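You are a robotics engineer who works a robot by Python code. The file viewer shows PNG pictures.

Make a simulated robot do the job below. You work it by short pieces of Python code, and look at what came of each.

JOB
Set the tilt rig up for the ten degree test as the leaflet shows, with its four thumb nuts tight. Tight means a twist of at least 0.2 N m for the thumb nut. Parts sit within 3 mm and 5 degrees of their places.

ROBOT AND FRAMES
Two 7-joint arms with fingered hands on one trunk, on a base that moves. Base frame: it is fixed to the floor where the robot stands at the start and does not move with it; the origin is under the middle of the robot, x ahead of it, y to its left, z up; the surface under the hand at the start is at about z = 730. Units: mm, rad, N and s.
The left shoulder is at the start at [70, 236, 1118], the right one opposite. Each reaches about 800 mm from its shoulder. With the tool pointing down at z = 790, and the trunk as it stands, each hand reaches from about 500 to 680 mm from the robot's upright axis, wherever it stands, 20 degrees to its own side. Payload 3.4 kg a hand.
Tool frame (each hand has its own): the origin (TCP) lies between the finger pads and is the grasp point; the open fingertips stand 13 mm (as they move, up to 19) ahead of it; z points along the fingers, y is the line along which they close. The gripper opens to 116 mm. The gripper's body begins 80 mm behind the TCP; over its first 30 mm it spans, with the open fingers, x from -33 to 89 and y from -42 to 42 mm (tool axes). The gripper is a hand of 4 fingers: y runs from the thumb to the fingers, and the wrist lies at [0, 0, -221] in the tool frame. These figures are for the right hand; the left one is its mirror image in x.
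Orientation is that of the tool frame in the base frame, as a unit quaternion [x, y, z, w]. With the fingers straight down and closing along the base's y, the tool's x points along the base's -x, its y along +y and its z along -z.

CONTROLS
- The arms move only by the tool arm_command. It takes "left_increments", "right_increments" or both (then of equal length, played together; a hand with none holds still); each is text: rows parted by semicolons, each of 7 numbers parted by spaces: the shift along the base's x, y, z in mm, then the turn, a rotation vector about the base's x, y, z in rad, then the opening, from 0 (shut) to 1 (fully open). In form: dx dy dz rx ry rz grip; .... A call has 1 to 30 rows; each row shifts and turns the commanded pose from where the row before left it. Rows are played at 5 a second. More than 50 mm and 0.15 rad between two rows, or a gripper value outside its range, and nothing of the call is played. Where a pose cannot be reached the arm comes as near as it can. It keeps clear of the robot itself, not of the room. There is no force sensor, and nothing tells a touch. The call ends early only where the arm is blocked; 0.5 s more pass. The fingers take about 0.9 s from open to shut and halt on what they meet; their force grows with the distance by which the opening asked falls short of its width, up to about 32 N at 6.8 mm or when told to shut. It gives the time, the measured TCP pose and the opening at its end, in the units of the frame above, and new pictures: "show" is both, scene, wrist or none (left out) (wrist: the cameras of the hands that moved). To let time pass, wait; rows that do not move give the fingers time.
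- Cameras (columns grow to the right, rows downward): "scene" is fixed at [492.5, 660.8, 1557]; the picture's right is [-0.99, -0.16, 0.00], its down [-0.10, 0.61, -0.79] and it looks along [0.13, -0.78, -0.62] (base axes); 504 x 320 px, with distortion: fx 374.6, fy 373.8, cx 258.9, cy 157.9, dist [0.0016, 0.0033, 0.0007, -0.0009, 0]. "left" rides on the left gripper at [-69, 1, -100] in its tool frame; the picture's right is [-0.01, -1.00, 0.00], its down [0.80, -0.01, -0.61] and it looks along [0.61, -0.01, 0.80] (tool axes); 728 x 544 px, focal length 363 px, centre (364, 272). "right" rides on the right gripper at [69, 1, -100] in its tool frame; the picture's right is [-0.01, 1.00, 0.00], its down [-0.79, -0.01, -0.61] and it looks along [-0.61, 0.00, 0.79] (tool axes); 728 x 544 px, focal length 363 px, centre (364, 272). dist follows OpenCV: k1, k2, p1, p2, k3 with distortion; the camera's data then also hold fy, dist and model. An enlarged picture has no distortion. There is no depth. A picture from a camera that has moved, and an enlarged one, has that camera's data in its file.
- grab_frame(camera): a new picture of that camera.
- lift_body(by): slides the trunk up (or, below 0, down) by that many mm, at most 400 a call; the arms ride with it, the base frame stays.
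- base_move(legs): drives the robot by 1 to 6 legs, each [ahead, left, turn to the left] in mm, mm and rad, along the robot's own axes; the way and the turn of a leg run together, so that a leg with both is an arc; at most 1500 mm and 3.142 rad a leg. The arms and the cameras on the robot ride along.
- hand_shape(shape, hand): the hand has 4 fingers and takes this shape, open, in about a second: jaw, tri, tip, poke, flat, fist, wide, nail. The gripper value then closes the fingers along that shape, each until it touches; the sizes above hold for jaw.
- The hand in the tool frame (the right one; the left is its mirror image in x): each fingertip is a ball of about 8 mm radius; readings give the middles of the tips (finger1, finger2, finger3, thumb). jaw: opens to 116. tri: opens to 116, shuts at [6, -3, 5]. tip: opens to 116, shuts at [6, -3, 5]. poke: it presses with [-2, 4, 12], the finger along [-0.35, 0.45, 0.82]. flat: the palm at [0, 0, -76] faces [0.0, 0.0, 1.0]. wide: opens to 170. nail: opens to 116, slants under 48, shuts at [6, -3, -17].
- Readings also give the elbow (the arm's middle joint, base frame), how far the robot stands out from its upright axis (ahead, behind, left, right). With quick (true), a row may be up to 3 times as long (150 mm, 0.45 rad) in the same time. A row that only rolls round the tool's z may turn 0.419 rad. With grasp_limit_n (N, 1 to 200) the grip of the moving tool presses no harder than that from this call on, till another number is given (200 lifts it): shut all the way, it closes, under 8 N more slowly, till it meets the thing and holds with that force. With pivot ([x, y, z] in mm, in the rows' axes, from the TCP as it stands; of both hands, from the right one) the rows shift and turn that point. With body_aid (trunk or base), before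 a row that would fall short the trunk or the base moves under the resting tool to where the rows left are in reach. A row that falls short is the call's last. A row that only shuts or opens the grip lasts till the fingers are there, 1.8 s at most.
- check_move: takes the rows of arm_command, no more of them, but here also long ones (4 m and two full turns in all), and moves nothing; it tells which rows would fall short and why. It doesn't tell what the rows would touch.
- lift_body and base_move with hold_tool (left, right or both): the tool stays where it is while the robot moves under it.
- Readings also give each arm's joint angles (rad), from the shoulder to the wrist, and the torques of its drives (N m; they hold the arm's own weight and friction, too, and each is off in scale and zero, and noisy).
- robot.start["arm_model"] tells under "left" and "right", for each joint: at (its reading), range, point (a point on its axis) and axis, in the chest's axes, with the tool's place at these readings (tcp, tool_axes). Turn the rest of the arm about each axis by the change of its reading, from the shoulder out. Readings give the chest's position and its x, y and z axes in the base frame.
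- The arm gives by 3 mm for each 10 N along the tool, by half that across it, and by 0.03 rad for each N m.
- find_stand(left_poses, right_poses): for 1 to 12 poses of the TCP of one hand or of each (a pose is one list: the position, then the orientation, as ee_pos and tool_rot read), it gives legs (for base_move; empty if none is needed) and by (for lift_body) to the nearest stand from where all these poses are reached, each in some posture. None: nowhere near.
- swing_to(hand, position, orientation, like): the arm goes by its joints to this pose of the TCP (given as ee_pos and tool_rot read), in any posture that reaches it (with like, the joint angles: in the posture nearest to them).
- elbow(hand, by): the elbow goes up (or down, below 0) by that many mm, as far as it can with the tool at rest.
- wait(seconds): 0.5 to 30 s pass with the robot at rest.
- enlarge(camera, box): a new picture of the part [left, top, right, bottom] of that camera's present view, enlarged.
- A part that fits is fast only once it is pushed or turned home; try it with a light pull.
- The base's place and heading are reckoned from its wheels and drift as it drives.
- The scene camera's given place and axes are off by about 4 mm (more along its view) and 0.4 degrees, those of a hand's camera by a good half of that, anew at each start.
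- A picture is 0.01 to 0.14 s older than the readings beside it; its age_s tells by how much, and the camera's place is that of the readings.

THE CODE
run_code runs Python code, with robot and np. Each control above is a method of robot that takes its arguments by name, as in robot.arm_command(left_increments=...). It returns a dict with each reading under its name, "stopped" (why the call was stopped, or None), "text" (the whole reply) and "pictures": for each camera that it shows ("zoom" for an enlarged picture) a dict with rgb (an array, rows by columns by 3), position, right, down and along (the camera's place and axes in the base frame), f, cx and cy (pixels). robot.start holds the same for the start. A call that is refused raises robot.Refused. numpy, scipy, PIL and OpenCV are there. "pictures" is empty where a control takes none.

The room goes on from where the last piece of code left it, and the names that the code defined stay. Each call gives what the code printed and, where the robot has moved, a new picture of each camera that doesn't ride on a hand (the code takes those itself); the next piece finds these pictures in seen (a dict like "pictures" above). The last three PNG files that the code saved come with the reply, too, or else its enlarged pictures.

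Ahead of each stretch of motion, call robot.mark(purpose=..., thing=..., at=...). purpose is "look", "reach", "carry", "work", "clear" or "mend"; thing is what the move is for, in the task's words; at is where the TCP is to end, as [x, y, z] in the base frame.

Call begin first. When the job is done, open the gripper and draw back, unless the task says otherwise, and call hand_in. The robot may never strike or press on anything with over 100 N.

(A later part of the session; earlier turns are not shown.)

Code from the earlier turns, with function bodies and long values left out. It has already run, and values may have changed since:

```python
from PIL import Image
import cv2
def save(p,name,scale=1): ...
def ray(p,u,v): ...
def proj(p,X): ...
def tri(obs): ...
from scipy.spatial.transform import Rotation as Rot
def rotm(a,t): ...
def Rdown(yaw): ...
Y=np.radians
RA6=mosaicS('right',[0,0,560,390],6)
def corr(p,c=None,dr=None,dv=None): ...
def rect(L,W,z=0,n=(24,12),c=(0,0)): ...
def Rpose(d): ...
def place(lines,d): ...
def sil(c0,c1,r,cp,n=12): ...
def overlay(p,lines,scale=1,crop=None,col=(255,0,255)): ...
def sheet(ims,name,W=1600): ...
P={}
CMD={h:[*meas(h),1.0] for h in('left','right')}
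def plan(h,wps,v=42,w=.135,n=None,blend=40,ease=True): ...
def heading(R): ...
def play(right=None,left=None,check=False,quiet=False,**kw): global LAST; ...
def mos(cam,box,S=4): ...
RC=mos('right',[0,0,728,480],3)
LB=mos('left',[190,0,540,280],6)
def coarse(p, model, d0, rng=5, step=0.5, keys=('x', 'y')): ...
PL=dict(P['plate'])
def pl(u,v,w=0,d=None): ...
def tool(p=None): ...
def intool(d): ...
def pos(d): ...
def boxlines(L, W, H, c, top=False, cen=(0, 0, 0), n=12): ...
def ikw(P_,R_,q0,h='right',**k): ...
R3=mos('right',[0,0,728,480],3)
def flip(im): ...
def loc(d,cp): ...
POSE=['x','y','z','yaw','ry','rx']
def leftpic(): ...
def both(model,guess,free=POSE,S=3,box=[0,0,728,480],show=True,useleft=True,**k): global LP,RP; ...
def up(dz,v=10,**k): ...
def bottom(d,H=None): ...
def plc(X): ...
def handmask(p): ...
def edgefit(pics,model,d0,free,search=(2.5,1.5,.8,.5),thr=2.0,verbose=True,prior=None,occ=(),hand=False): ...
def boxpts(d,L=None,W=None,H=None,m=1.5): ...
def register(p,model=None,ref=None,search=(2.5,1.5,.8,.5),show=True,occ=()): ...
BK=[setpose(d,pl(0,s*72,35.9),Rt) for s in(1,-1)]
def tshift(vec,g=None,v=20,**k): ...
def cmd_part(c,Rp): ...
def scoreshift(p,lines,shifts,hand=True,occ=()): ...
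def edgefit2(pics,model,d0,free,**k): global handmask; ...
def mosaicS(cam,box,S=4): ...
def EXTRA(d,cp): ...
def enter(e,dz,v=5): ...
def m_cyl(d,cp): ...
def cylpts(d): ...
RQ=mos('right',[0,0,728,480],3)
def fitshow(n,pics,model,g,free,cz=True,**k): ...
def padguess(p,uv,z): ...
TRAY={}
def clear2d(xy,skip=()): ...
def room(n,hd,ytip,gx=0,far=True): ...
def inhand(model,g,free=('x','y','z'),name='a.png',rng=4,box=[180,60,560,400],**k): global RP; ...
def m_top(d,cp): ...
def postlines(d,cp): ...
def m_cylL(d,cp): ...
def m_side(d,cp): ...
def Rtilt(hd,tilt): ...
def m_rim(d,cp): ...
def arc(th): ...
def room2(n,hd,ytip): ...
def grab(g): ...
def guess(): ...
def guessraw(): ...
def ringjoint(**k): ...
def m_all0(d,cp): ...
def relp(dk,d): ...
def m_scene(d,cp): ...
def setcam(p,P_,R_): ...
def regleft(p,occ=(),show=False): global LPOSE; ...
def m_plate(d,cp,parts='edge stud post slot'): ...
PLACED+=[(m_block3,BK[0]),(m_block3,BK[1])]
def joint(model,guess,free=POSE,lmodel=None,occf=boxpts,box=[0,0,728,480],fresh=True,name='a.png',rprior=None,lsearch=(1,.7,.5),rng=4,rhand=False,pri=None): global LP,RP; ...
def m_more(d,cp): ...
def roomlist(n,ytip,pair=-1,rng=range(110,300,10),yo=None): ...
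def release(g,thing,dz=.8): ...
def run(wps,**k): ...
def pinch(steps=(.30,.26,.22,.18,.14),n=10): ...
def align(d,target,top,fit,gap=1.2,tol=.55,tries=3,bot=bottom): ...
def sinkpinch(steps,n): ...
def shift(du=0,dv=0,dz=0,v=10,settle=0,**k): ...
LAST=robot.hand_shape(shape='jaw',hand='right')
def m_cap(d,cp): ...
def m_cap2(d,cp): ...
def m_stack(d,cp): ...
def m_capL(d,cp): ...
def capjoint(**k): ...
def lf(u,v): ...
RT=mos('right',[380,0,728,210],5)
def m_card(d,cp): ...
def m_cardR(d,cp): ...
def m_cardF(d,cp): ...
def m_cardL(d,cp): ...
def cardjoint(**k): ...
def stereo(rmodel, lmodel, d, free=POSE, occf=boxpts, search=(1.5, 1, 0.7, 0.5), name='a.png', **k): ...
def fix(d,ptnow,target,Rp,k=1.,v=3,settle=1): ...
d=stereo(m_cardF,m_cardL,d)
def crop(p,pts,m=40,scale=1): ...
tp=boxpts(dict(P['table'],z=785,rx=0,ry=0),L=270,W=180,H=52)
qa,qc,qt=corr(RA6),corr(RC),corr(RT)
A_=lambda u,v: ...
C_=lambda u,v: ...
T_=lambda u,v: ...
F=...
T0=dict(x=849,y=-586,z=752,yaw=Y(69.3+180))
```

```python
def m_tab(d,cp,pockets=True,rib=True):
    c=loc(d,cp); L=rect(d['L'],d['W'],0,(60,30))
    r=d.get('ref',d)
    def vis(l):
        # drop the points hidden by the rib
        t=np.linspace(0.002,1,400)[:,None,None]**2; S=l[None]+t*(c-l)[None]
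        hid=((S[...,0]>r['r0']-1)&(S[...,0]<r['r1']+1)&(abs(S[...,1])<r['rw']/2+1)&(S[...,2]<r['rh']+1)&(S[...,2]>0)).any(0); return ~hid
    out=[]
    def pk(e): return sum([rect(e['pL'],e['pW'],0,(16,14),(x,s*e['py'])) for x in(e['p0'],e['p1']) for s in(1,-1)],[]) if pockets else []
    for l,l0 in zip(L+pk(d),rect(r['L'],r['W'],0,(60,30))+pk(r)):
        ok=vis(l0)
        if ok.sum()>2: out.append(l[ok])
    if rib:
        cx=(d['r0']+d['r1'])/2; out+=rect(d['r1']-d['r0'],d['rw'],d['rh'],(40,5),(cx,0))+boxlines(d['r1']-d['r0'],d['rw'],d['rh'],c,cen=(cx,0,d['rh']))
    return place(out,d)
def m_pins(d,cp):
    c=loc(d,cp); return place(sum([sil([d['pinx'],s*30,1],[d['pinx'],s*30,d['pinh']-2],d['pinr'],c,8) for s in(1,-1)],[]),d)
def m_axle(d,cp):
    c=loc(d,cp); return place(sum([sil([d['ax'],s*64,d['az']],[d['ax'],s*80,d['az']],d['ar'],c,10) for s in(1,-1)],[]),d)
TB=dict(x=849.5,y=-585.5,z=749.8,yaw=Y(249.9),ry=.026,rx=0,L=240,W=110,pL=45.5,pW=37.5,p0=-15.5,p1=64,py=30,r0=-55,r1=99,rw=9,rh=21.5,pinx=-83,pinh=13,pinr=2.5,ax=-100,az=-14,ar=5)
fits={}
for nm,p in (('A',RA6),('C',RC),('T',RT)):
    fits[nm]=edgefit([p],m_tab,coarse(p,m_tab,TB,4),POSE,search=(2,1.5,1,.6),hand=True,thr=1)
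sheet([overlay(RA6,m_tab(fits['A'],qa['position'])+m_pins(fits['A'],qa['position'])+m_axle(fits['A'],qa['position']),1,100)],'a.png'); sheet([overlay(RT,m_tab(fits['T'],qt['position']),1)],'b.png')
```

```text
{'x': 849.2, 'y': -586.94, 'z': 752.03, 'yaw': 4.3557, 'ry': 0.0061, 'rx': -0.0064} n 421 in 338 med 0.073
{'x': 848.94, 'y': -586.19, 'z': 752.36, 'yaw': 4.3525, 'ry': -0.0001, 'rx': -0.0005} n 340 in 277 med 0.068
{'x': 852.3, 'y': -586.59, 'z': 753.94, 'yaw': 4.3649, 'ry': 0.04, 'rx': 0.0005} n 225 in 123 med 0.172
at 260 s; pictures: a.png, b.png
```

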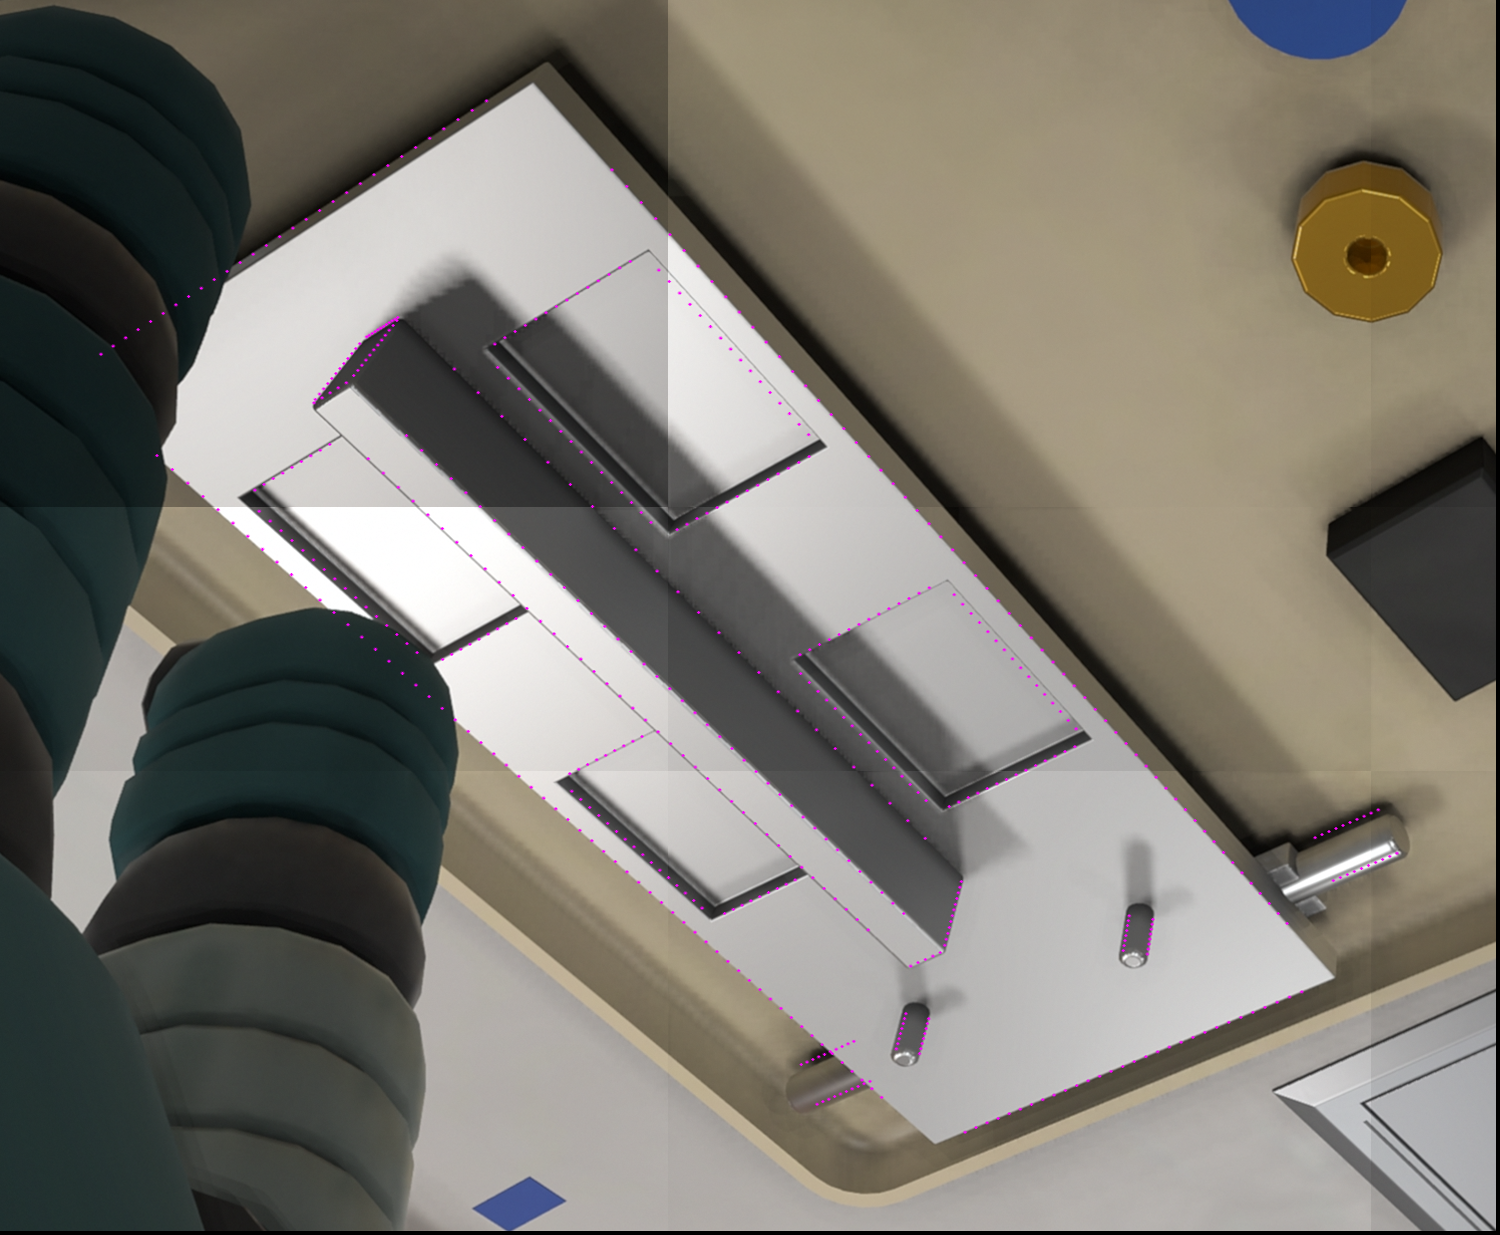

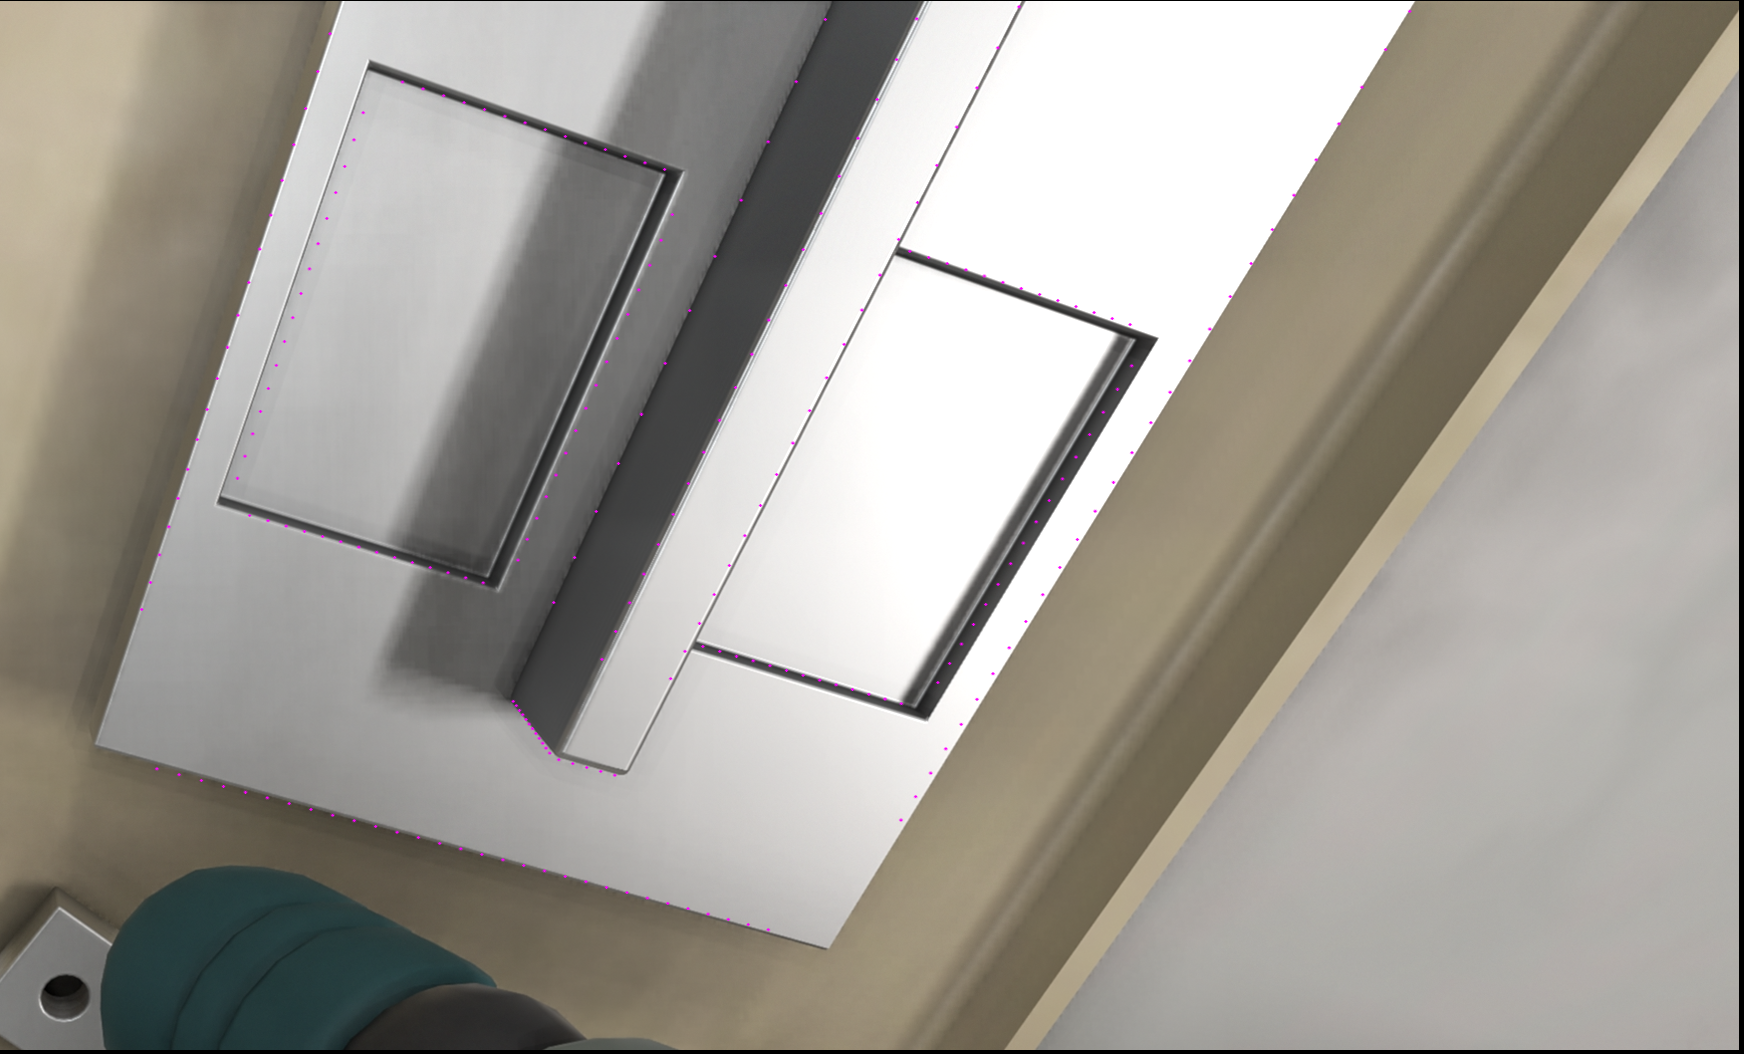

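```python
from scipy.optimize import least_squares
shape=['L','pL','pW','p0','p1','py','r0','r1','rw','rh','pinx','pinh']
def FP(d):
    a,b=d['pL']/2,d['pW']/2
    return dict(cornerFar=[d['L']/2,-55,0],cornerPiv=[-d['L']/2,55,0],pkHo=[d['p1']+a,-d['py']-b,0],pkHi=[d['p1']+a,-d['py']+b,0],pkHi2=[d['p1']-a,-d['py']+b,0],pkHo2=[d['p1']-a,-d['py']-b,0],
     pkLo=[d['p0']+a,-d['py']-b,0],pkLi=[d['p0']+a,-d['py']+b,0],pkLi2=[d['p0']-a,-d['py']+b,0],pkLo2=[d['p0']-a,-d['py']-b,0],pkHfar=[d['p1']+a,d['py']+b,0],
     ribTop1=[d['r1'],-d['rw']/2,d['rh']],ribTop2=[d['r1'],d['rw']/2,d['rh']],ribTop3=[d['r0'],-d['rw']/2,d['rh']],ribTop4=[d['r0'],d['rw']/2,d['rh']],ribB1=[d['r1'],-d['rw']/2,0],ribB3=[d['r0'],-d['rw']/2,0],
     pin1=[d['pinx'],-30,d['pinh']],pin2=[d['pinx'],30,d['pinh']],c3=[-d['L']/2,-55,0],c4=[d['L']/2,55,0],pkH2far=[d['p1']-a,d['py']+b,0],pkLfar=[d['p0']+a,d['py']+b,0],pkL2far=[d['p0']-a,d['py']+b,0])
F.update(c3=[A_(1605,1148)],c4=[T_(830,948)],pkH2far=[T_(1159,338),A_(707,835)],pkLfar=[A_(828,954)],pkL2far=[A_(985,1091)])
QS=[qa,qc,qt]
def unp(x):
    d=dict(TB); d.update(zip(shape,x[:len(shape)])); return [dict(d,**dict(zip(POSE,x[len(shape)+6*i:len(shape)+6*i+6]))) for i in range(3)]
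def res(x):
    ds=unp(x); fp=FP(ds[0]); r=[]
    for k,o in F.items():
        for q,u,v in o:
            i=[q is a for a in QS].index(True); r+=list(proj(q,place([np.array([fp[k]],float)],ds[i])[0][0])-[u,v])
    return np.array(r)
x0=np.r_[[TB[k] for k in shape],[[fits['C'][k] for k in POSE]]*3] if False else np.concatenate([[TB[k] for k in shape]]+[[fits['C'][k] for k in POSE]]*3)
s=least_squares(res,x0,loss='soft_l1'); ds=unp(s.x); print({k:round(ds[0][k],2) for k in shape}); [print({k:round(d[k],4) for k in POSE}) for d in ds]; print(np.abs(s.fun).max(),s.fun.std())
```

```text
{'L': np.float64(240.33), 'pL': np.float64(45.93), 'pW': np.float64(37.78), 'p0': np.float64(-15.17), 'p1': np.float64(65.47), 'py': np.float64(31.12), 'r0': np.float64(-54.99), 'r1': np.float64(100.2), 'rw': np.float64(8.86), 'rh': np.float64(21.95), 'pinx': np.float64(-82.72), 'pinh': np.float64(13.72)}
{'x': np.float64(851.8162), 'y': np.float64(-585.5491), 'z': np.float64(749.3082), 'yaw': np.float64(4.3528), 'ry': np.float64(0.0016), 'rx': np.float64(-0.0026)}
{'x': np.float64(852.4381), 'y': np.float64(-586.6105), 'z': np.float64(750.3613), 'yaw': np.float64(4.3552), 'ry': np.float64(-0.0005), 'rx': np.float64(0.0057)}
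{'x': np.float64(853.5778), 'y': np.float64(-585.4391), 'z': np.float64(751.3296), 'yaw': np.float64(4.3531), 'ry': np.float64(-0.0063), 'rx': np.float64(0.0018)}
7.910281409706158 1.243179950574131
at 260 s; pictures: none, as the robot has not moved
```

```python
TB.update(L=240,pL=45.6,pW=37.6,p0=-15,p1=65,py=31,r0=-55,r1=100,rw=8.9,rh=22,pinx=-83,pinh=14,pinr=3)
for i,(nm,p) in enumerate((('A',RA6),('C',RC),('T',RT))):
    g=dict(TB,**{k:float(ds[i][k]) for k in POSE}); fits[nm]=edgefit([p],m_tab,g,POSE+['pL','pW','rw'],search=(.8,.6,.4),hand=True,thr=1)
def tabpt(d,*p): return pos(d)+Rpose(d)@np.array(p,float)
def zoomat(p,X,half,out=600,lines=()):
    q=corr(p); uv=proj(q,X); h=int(half*q['f']/((X-q['position'])@q['along'])); sc=out/(2*h); lo=(uv-h).astype(int)
    M=np.array([[sc,0,-(lo[0]-.5)*sc-.5],[0,sc,-(lo[1]-.5)*sc-.5]]); im=cv2.warpAffine(np.asarray(p['rgb']).astype('uint8'),M,(out,out),flags=cv2.INTER_CUBIC)
    for l in lines:
        for u,v in proj(q,l)*sc+M[:,2]:
            if abs(u)<1e4 and abs(v)<1e4: cv2.circle(im,(int(round(u*8)),int(round(v*8))),8,(255,0,255),-1,cv2.LINE_AA,3)
    z=dict(q); z.update(rgb=im,f=q['f']*sc,cx=q['cx']*sc+M[0,2],cy=q['cy']*sc+M[1,2]); z.pop('im',None); z.pop('gx',None)
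    if 'fy' in z: z['fy']*=sc
    return z
Z=[zoomat(RA6,tabpt(fits['A'],-100,-68,-14),22),zoomat(RA6,tabpt(fits['A'],-100,70,-14),22),zoomat(RC,tabpt(fits['C'],-100,-68,-14),22),zoomat(LB,tabpt(fits['C'],-100,-68,-14),35),zoomat(R3,tabpt(fits['C'],-100,-68,-14),35),zoomat(RQ,tabpt(fits['C'],-100,-68,-14),35)]
Z[3]['rgb']=flip(Z[3]['rgb'])
sheet([z['rgb'] for z in Z],'a.png',1830)
```

```text
{'x': 851.05, 'y': -585.87, 'z': 750.21, 'yaw': 4.3543, 'ry': 0.0051, 'rx': 0.0006, 'pL': 45.58, 'pW': 37.21, 'rw': 8.88} n 463 in 416 med 0.066
{'x': 851.2, 'y': -586.4, 'z': 750.96, 'yaw': 4.3544, 'ry': 0.0014, 'rx': 0.0043, 'pL': 45.84, 'pW': 36.25, 'rw': 9.68} n 308 in 254 med 0.050
{'x': 852.98, 'y': -585.12, 'z': 753.03, 'yaw': 4.3524, 'ry': -0.0, 'rx': 0.0056, 'pL': 44.8, 'pW': 37.51, 'rw': 9.04} n 246 in 210 med 0.043
at 260 s; pictures: a.png
```

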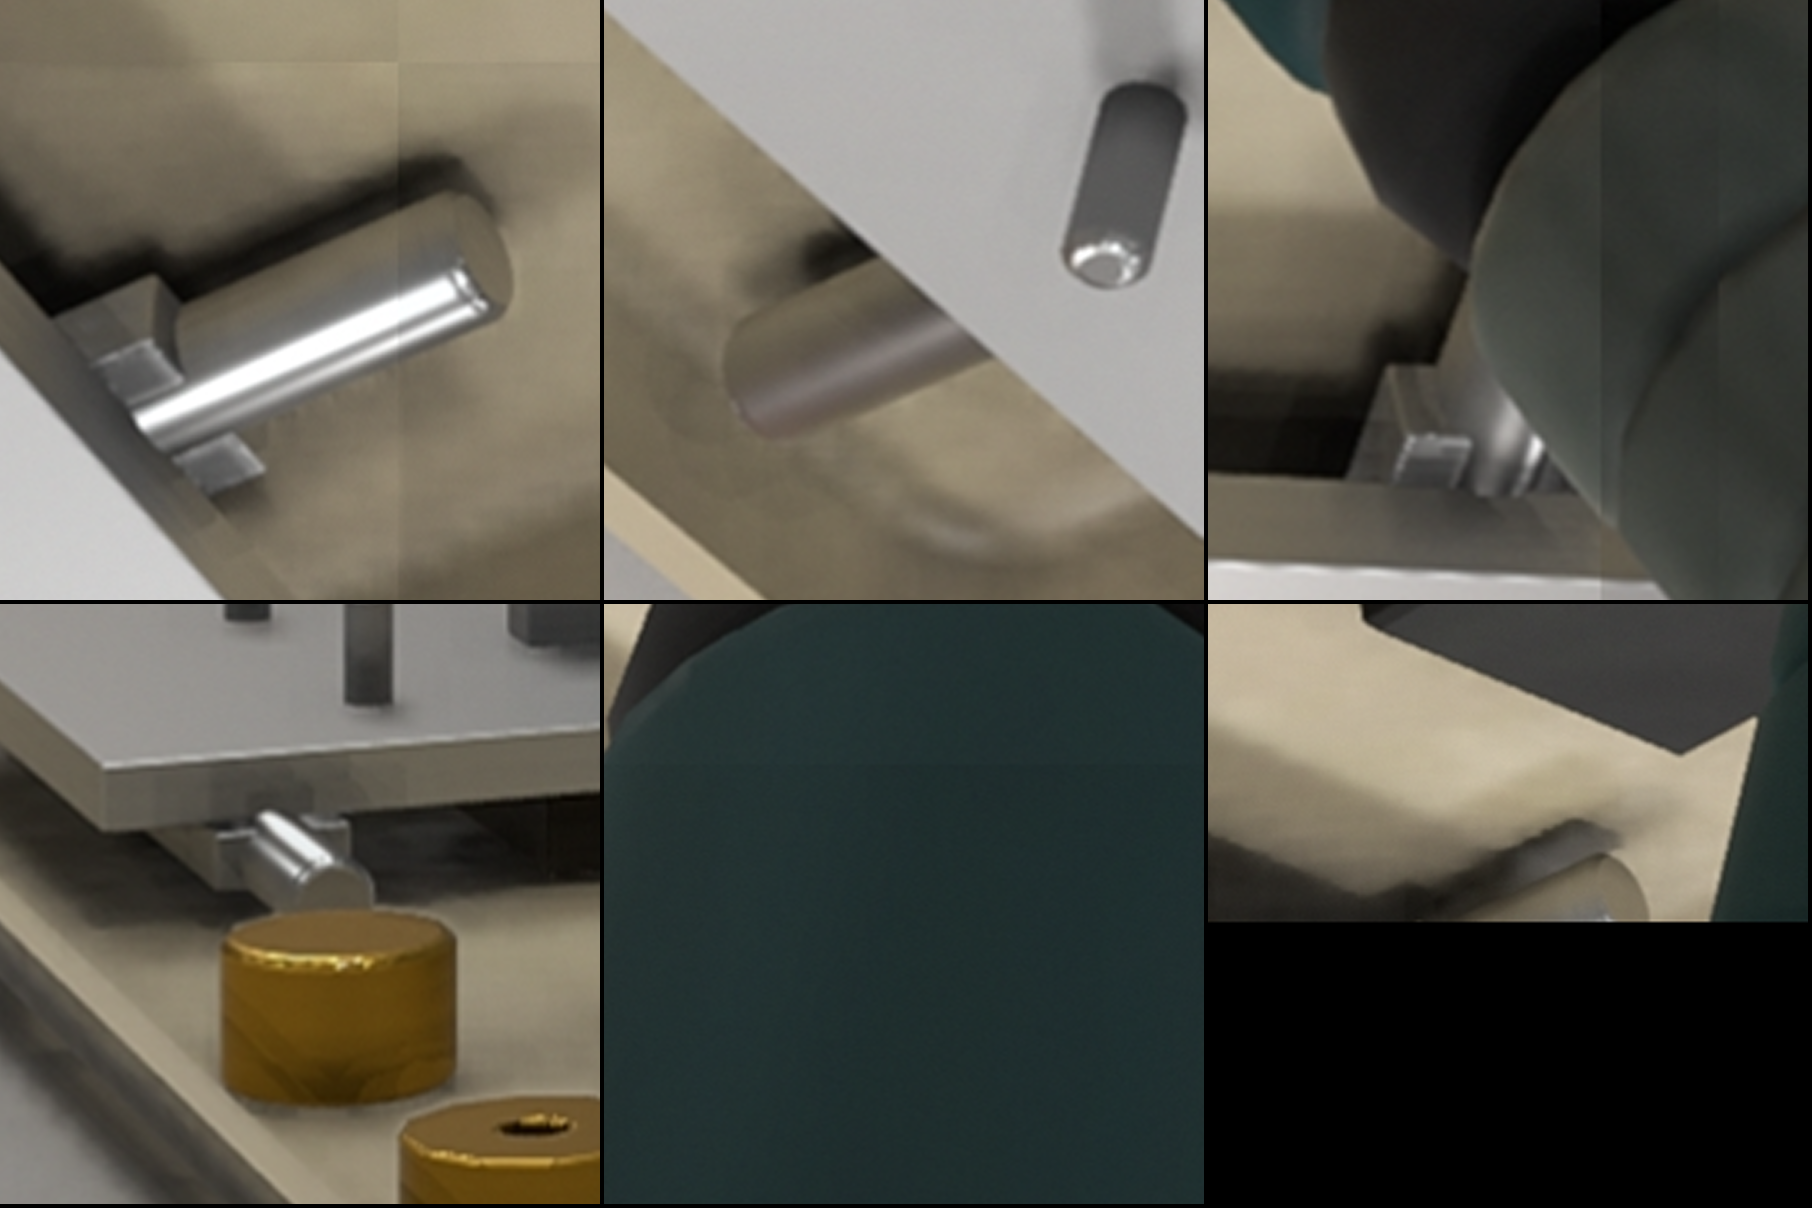

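```python
def tohit(z,d,u,v,axis,val):
    o,r=ray(z,u,v); R=Rpose(d); o=R.T@(o-pos(d)); r=R.T@r; return o+r*(val-o[axis])/r[axis]
print('hub top corners',tohit(Z[0],fits['A'],150,340,2,-8),tohit(Z[0],fits['A'],264,468,2,-8),tohit(Z[0],fits['A'],184,381,2,-8),tohit(Z[2],fits['C'],1407-1208,434,2,-8))
print('hub bottom corner',tohit(Z[0],fits['A'],156,275,1,-60),tohit(Z[2],fits['C'],1391-1208,366,1,-60))
print('plate bottom',tohit(Z[0],fits['A'],55,322,1,-55),tohit(Z[2],fits['C'],50,475,1,-55))
def m_ax2(d,cp):
    c=loc(d,cp); L=[]
    for s in(1,-1):
        L+=sil([d['ax'],s*63,d['az']],[d['ax'],s*(d['al']-1),d['az']],d['ar'],c,12)
        a=np.linspace(0,2*np.pi,25); P_=np.stack([d['ax']+(d['ar']-.3)*np.cos(a),s*d['al']+0*a,d['az']+(d['ar']-.3)*np.sin(a)],1)
        if s*c[1]>d.get('ref',d)['al']: L.append(P_)
        else:
            a0=np.arctan2(c[2]-d.get('ref',d)['az'],c[0]-d.get('ref',d)['ax']); a=a0+np.linspace(-1.2,1.2,11); L.append(np.stack([d['ax']+d['ar']*np.cos(a),s*(d['al']-.4)+0*a,d['az']+d['ar']*np.sin(a)],1))
    return place(L,d)
g=dict(fits['A'],ax=-100,az=-12.5,ar=5,al=84)
g=edgefit([RA6],m_ax2,g,['ax','ar','al'],search=(1.5,1,.6),thr=.7,occ=[boxpts(dict(g,H=8),m=0)])
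Z2=[zoomat(RA6,tabpt(g,-100,-68,-14),22,lines=m_ax2(g,qa['position'])),zoomat(RA6,tabpt(g,-100,70,-14),22,lines=m_ax2(g,qa['position']))]
e=edgefit([LB],m_tab,fits['C'],POSE,search=(2,1.5,1,.6),thr=1,prior=dict(x=2,y=2,z=2,yaw=.003,rx=.003,ry=.003)); e.update(ax=g['ax'],az=g['az'],ar=g['ar'],al=g['al'])
Z2.append(zoomat(LB,tabpt(e,-100,-68,-14),35,lines=m_ax2(e,corr(LB)['position'])+m_tab(e,corr(LB)['position'])))
sheet([z['rgb'] for z in Z2],'a.png',1830)
```

```text
hub top corners [-92.82 -59.99  -8.  ] [-107.83  -60.11   -8.  ] [-97.48 -59.87  -8.  ] [-92.73 -60.19  -8.  ]
hub bottom corner [-92.87 -60.   -14.82] [-92.89 -60.   -14.42]
plate bottom [-87.99 -55.    -8.18] [-82.72 -55.    -7.75]
{'ax': -100.36, 'ar': 4.57, 'al': 83.17} n 76 in 50 med 0.103
{'x': 850.57, 'y': -587.1, 'z': 751.57, 'yaw': 4.3547, 'ry': 0.0012, 'rx': 0.0029} n 404 in 184 med 0.248
at 260 s; pictures: a.png
```

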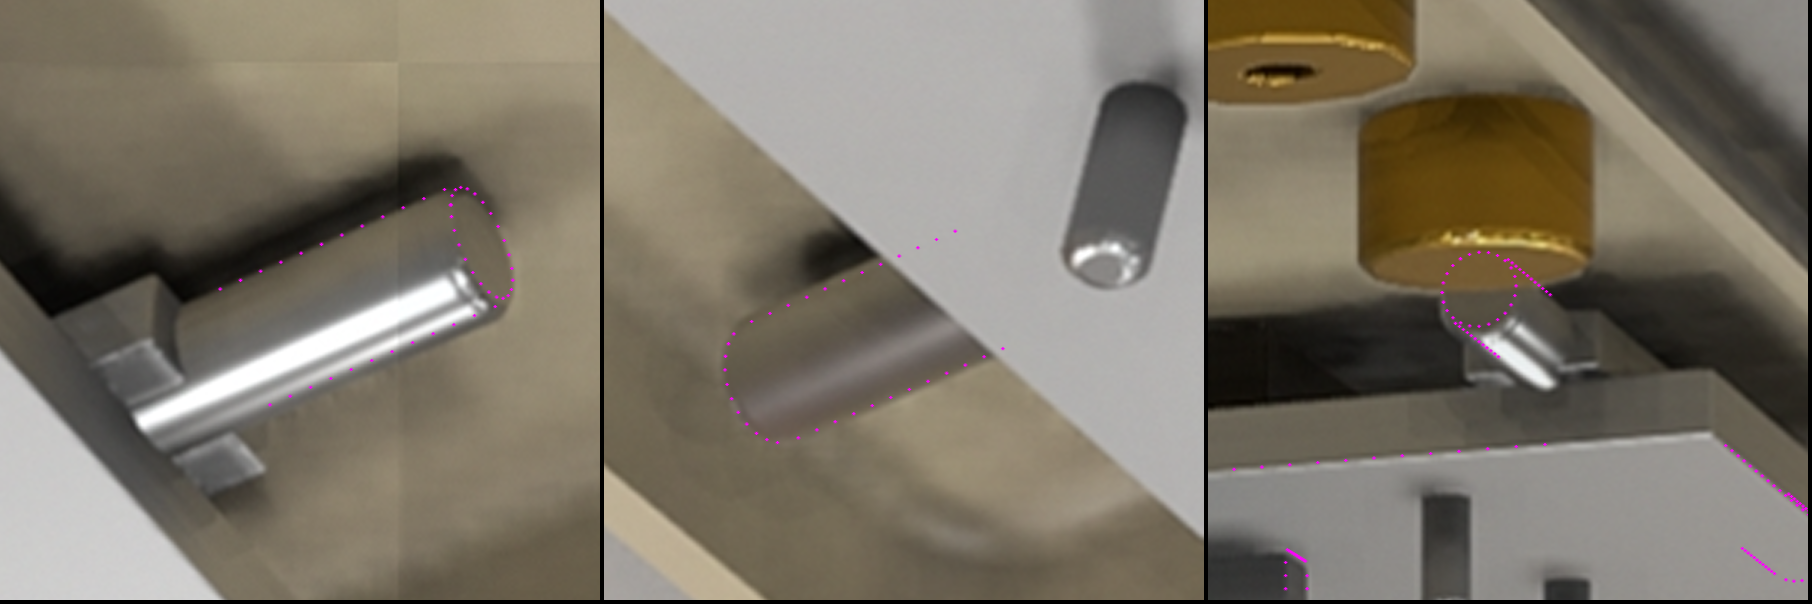

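```python
TB=dict(fits['C'],x=851.5,y=-586.0,z=751.,ry=0,rx=0,yaw=4.354,pL=45.4,pW=37.4,rw=8.9,ax=-100,az=-11.7,ar=5,al=83,H=8)
GX=-10
def tabgrip(d,tilt=Y(10),h=12.3): 
    R=Rtilt(d['yaw'],tilt); return tabpt(d,GX,0,h)-R@[0,0,4.5],R
c0=CMD['right'][0]
for tilt in (10,0):
    g,R=tabgrip(TB,Y(tilt))
    wps=[(c0+[0,0,55],None,.3),(np.array([560,-440,900.]),Rdown(Y(140)),.3),(g+[-60,10,100],Rtilt(Y(230),Y(tilt)),.3),(g+[0,0,45],R,.3),(g,R,.3)]
    pp=plan('right',wps); play(pp,check=True)
q=np.array(LAST['right_joint angles'])
print(robot.start['arm_model']['right'])
```

```text
26 rows: every row is in reach
right 
26 rows: every row is in reach
right 
{'at': array([ 0.55,  2.05, -0.46,  2.17,  1.98, -1.46, -1.23]), 'range': array([[-1.15,  2.97],
       [-0.4 ,  2.57],
       [-2.57,  2.57],
       [ 0.03,  2.51],
       [-2.86,  2.86],
       [-2.01,  2.01],
       [-3.  ,  3.  ]]), 'point': array([[  67.7, -167.2,    0.5],
       [  67.7, -234.1,    0.7],
       [  48.1, -307. ,   32.8],
       [  30.1, -482.9,  111.6],
       [ 131.1, -475.1,  112.7],
       [ 324.5, -406.7,   90.6],
       [ 324.7, -406.8,   35.6]]), 'axis': array([[ 0.  , -1.  ,  0.  ],
       [-0.85, -0.  , -0.52],
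       [-0.24, -0.89,  0.39],
       [-0.04,  0.41,  0.91],
       [ 0.94,  0.33, -0.11],
       [ 0.33, -0.94,  0.  ],
       [ 0.  , -0.  , -1.  ]]), 'slides': [False, False, False, False, False, False, False], 'tcp': array([ 325.1, -407.3, -130.8]), 'tool_axes': array([[-1.,  0., -0.],
       [ 0.,  1., -0.],
       [ 0., -0., -1.]])}
at 260 s; pictures: scene
```

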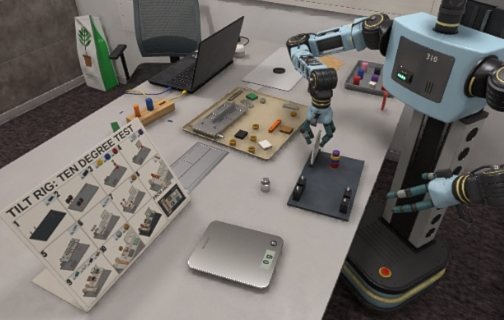

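```python
def simq(pp,q0=None,every=4):
    q=np.array(LAST['right_joint angles']) if q0 is None else q0
    for i,(p_,R_,g_) in enumerate(pp):
        q,e=ikw(p_,R_,q)
        if i%every==0 or i==len(pp)-1: print(i,np.round(p_),'hd %.0f'%heading(R_),np.round(q,2),'%.3f'%e)
    return q
g,R=tabgrip(TB,Y(10))
wps=[(c0+[0,0,50],None,.3),(np.array([570,-440,900.]),Rdown(Y(130)),.3),(g+[-50,10,90],Rtilt(Y(230),Y(10)),.3),(g+[0,0,40],R,.3)]
full=plan('right',wps+[(g,R),(g+[0,0,120],R),(pl(88,0,160),Rdown(PL['yaw'])),(pl(88,0,75),)])
simq(full); print(play(full,check=True))
```

```text
0 [ 457. -385.  846.] hd 79 [ 1.07  0.85 -1.24  2.22  1.28 -1.71  2.18] 0.000
4 [ 518. -415.  889.] hd 107 [ 1.16  1.02 -1.15  2.18  1.44 -1.74  1.49] 0.000
8 [ 587. -449.  896.] hd 137 [ 1.18  1.16 -1.13  2.06  1.46 -1.71  0.71] 0.000
12 [ 659. -488.  884.] hd 168 [ 1.15  1.28 -1.14  1.92  1.41 -1.6  -0.06] 0.000
16 [ 730. -527.  871.] hd 198 [ 1.13  1.33 -1.15  1.7   1.42 -1.47 -0.85] 0.000
20 [ 803. -564.  853.] hd 229 [ 1.13  1.26 -1.15  1.34  1.47 -1.38 -1.69] 0.000
24 [ 855. -577.  819.] hd 249 [ 1.18  1.03 -1.16  0.81  1.5  -1.37 -2.37] 0.000
28 [ 762. -514.  891.] hd 251 [ 1.23  1.22 -1.15  1.47  1.49 -1.52 -1.91] 0.000
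32 [ 624. -420.  895.] hd 254 [ 1.24  1.11 -1.18  1.9   1.44 -1.62 -1.42] 0.000
36 [ 487. -326.  900.] hd 257 [ 1.29  0.69 -1.26  1.99  1.41 -1.75 -0.99] 0.000
40 [ 407. -272.  831.] hd 259 [ 1.22  0.39 -1.42  1.85  1.27 -1.67 -0.84] 0.000
41 [ 407. -272.  817.] hd 259 [ 1.2   0.39 -1.44  1.84  1.24 -1.64 -0.84] 0.000
42 rows: every row is in reach
right 
True
at 260 s; pictures: scene
```

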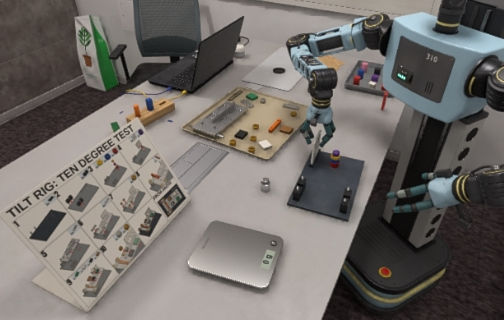

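```python
robot.mark(purpose='reach',thing='tilt table',at=list(map(float,g)))
wps=[(c0+[0,0,62],None,.3),(np.array([570,-440,900.]),Rdown(Y(130)),.3),(g+[-50,10,90],Rtilt(Y(230),Y(10)),.3),(g+[0,0,32],R,.3)]
run(wps,blend=28)
RP=mos('right',[0,0,728,520],3)
T1=edgefit([RP],m_tab,coarse(RP,m_tab,TB,6),POSE,search=(2,1.2,.8,.5),hand=True,thr=1,prior=dict(z=3,rx=.01,ry=.01))
sheet([overlay(RP,m_tab(T1,corr(RP)['position'])+m_ax2(T1,corr(RP)['position'])+m_pins(T1,corr(RP)['position']),.8)],'a.png'); print(intool(T1),LAST['right_fingertips'])
```

```text
25 rows: every row is in reach
right 
r t 266.0 pos [ 856.7 -577.5  799.3] err [ 1.97 -0.13 -0.43] rot err [-0.1   1.52 -1.2 ] hd 249.4 gap 34.2 q [ 1.14  1.01 -1.14  0.8   1.5  -1.33 -2.37] chest [  94.9 -505.6 1119.1] 
{'x': 851.34, 'y': -586.65, 'z': 752.26, 'yaw': 4.3538, 'ry': -0.0016, 'rx': -0.0022} n 244 in 199 med 0.041
[17.92  1.73 44.43] [[18.9, 25.4, 4.9], [-19.1, 24.9, 4.8], [-18.4, -25.0, 5.6], [18.0, -24.6, 4.6]]
at 266 s; pictures: scene, a.png
```

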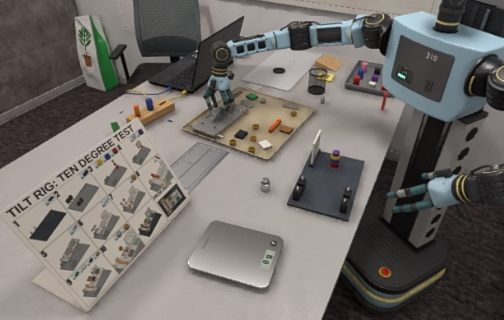

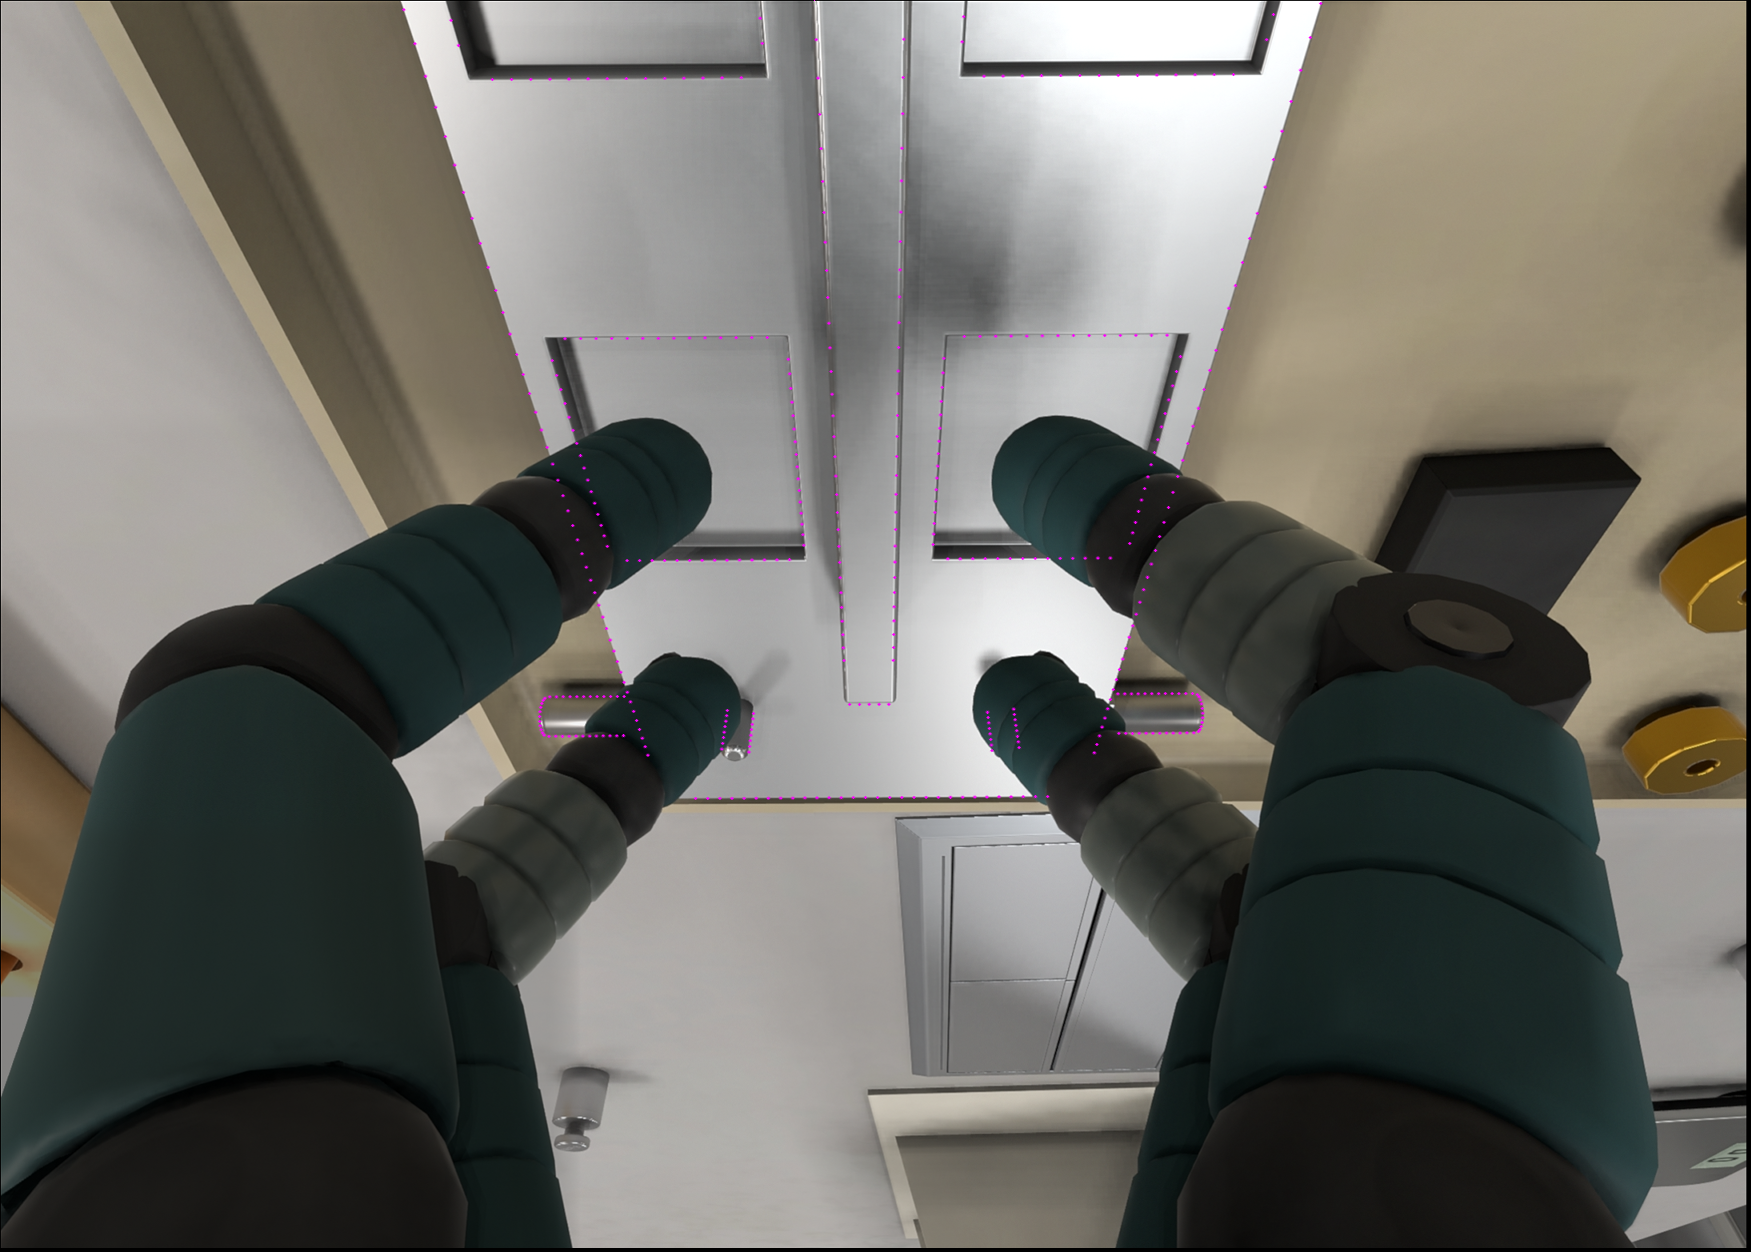

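```python
g2,R2_=tabgrip(T1,Y(10),12.8); want=R2_.T@(pos(T1)-g2); e=intool(T1)-want; print(e)
tshift(e,g=.2,v=14)
RP=mos('right',[0,0,728,520],3)
T2=edgefit([RP],m_tab,coarse(RP,m_tab,T1,4),POSE,search=(2,1.2,.8,.5),hand=True,thr=1,prior=dict(z=3,rx=.01,ry=.01))
sheet([overlay(RP,m_tab(T2,corr(RP)['position'])+m_ax2(T2,corr(RP)['position']),.6)],'a.png'); print(intool(T2)-want,LAST['right_fingertips'])
```

```text
[ 5.83  1.71 29.08]
r t 267.4 pos [ 853.8 -576.4  769.3] err [ 0.91  1.02 -0.78] rot err [-0.6  -1.26 -1.44] hd 249.4 gap 21.7 q [ 1.08  0.98 -1.13  0.74  1.5  -1.27 -2.4 ] chest [  93.9 -506.3 1119.5] 
{'x': 850.92, 'y': -587.14, 'z': 751.92, 'yaw': 4.3547, 'ry': -0.0017, 'rx': -0.0006} n 205 in 176 med 0.041
[ 0.23 -0.97  0.77] [[19.1, 19.6, 4.9], [-19.2, 18.8, 4.4], [-18.3, -19.1, 3.4], [18.3, -19.4, 5.3]]
at 267 s; pictures: scene, a.png
```

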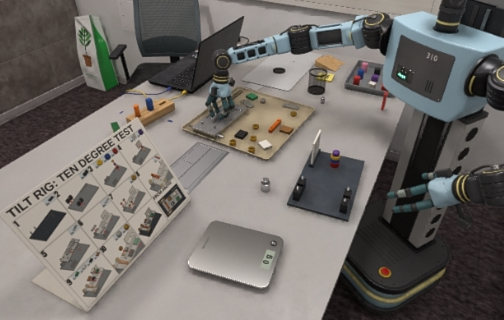

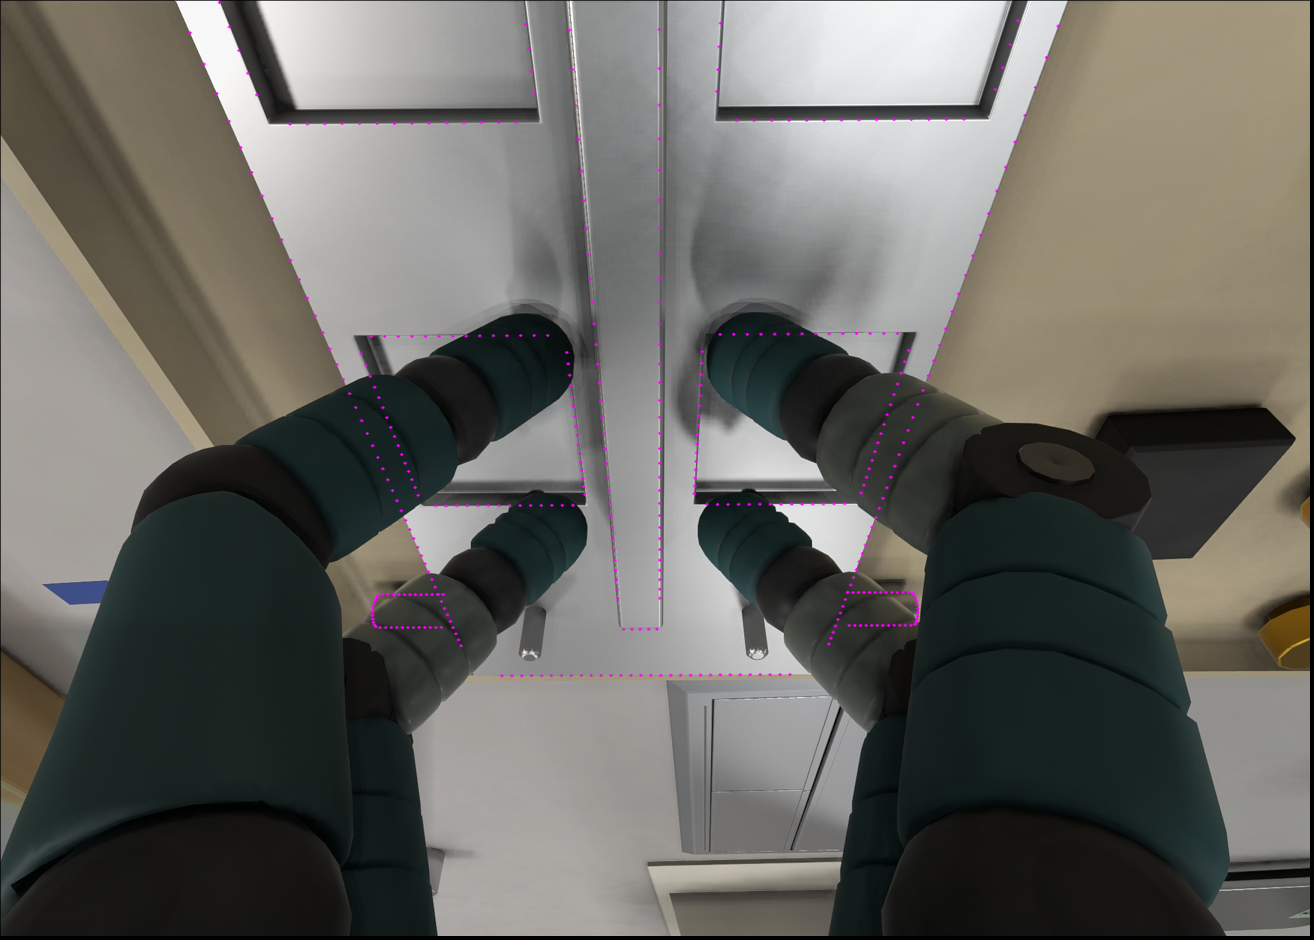

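```python
c0=CMD['right'][0]+CMD['right'][1]@[0,-.6,0]
play([[c0,CMD['right'][1],x] for x in(.14,.09,.04,0,0)],grasp_limit_n=32); print(LAST['right_fingertips'])
def tabfit(g,rng=3,name='a.png'):
    global RP
    RP=mos('right',[0,0,728,520],3)
    d=edgefit([RP],lambda e,cp:m_tab(e,cp)+m_pins(e,cp),coarse(RP,m_tab,g,rng),POSE,search=(2,1.2,.8,.5),hand=True,thr=1,prior=dict(z=5,rx=.03,ry=.03))
    sheet([overlay(RP,m_tab(d,corr(RP)['position'])+m_ax2(d,corr(RP)['position']),.6)],name); p_,R_=tool()
    print('in tool',intool(d),Rot.from_matrix(R_.T@Rpose(d)@rotm([1,0,0],np.pi)).as_rotvec()); return d
T3=tabfit(T2); grab(T3)
robot.mark(purpose='carry',thing='tilt table',at=list(map(float,pl(88,0,75))))
up(14,v=5); T4=tabfit(guessraw()); print(LAST['right_fingertips'],LAST['right_joint torques'] if 'right_joint torques' in LAST else LAST.keys())
```

```text
r t 269.4 pos [ 854.3 -576.9  769.1] err [ 0.84  0.73 -0.98] rot err [-0.1   1.52 -1.2 ] hd 249.4 gap 16.7 q [ 1.08  0.97 -1.13  0.73  1.5  -1.27 -2.41] chest [  94.9 -504.9 1118. ] 
[[18.6, 10.2, 1.6], [-19.3, 10.2, 2.3], [-19.2, -9.8, 1.8], [18.2, -10.1, 2.1]]
{'x': 849.86, 'y': -588.84, 'z': 753.99, 'yaw': 4.3544, 'ry': 0.0047, 'rx': 0.0048} n 168 in 135 med 0.074
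in tool [14.09 -0.33 13.94] [ 0.    0.17 -0.  ]
r t 271.3 pos [ 854.4 -577.7  781.7] err [ 0.94 -0.07 -2.38] rot err [-0.1   1.52 -1.2 ] hd 249.4 gap 16.3 q [ 1.1   1.   -1.12  0.79  1.5  -1.3  -2.38] chest [  96.2 -505.1 1119.5] 
{'x': 851.08, 'y': -590.69, 'z': 766.61, 'yaw': -1.924, 'ry': 0.001, 'rx': -0.0039} n 163 in 143 med 0.048
in tool [14.16 -0.65 13.99] [-0.    0.17 -0.01]
[[18.2, 8.8, 2.6], [-19.3, 9.5, 2.4], [-19.2, -9.8, 1.8], [18.2, -10.1, 2.1]] [12.88, 5.48, 6.2, 1.85, 0.27, 0.34, 0.07]
at 271 s; pictures: scene, a.png
```

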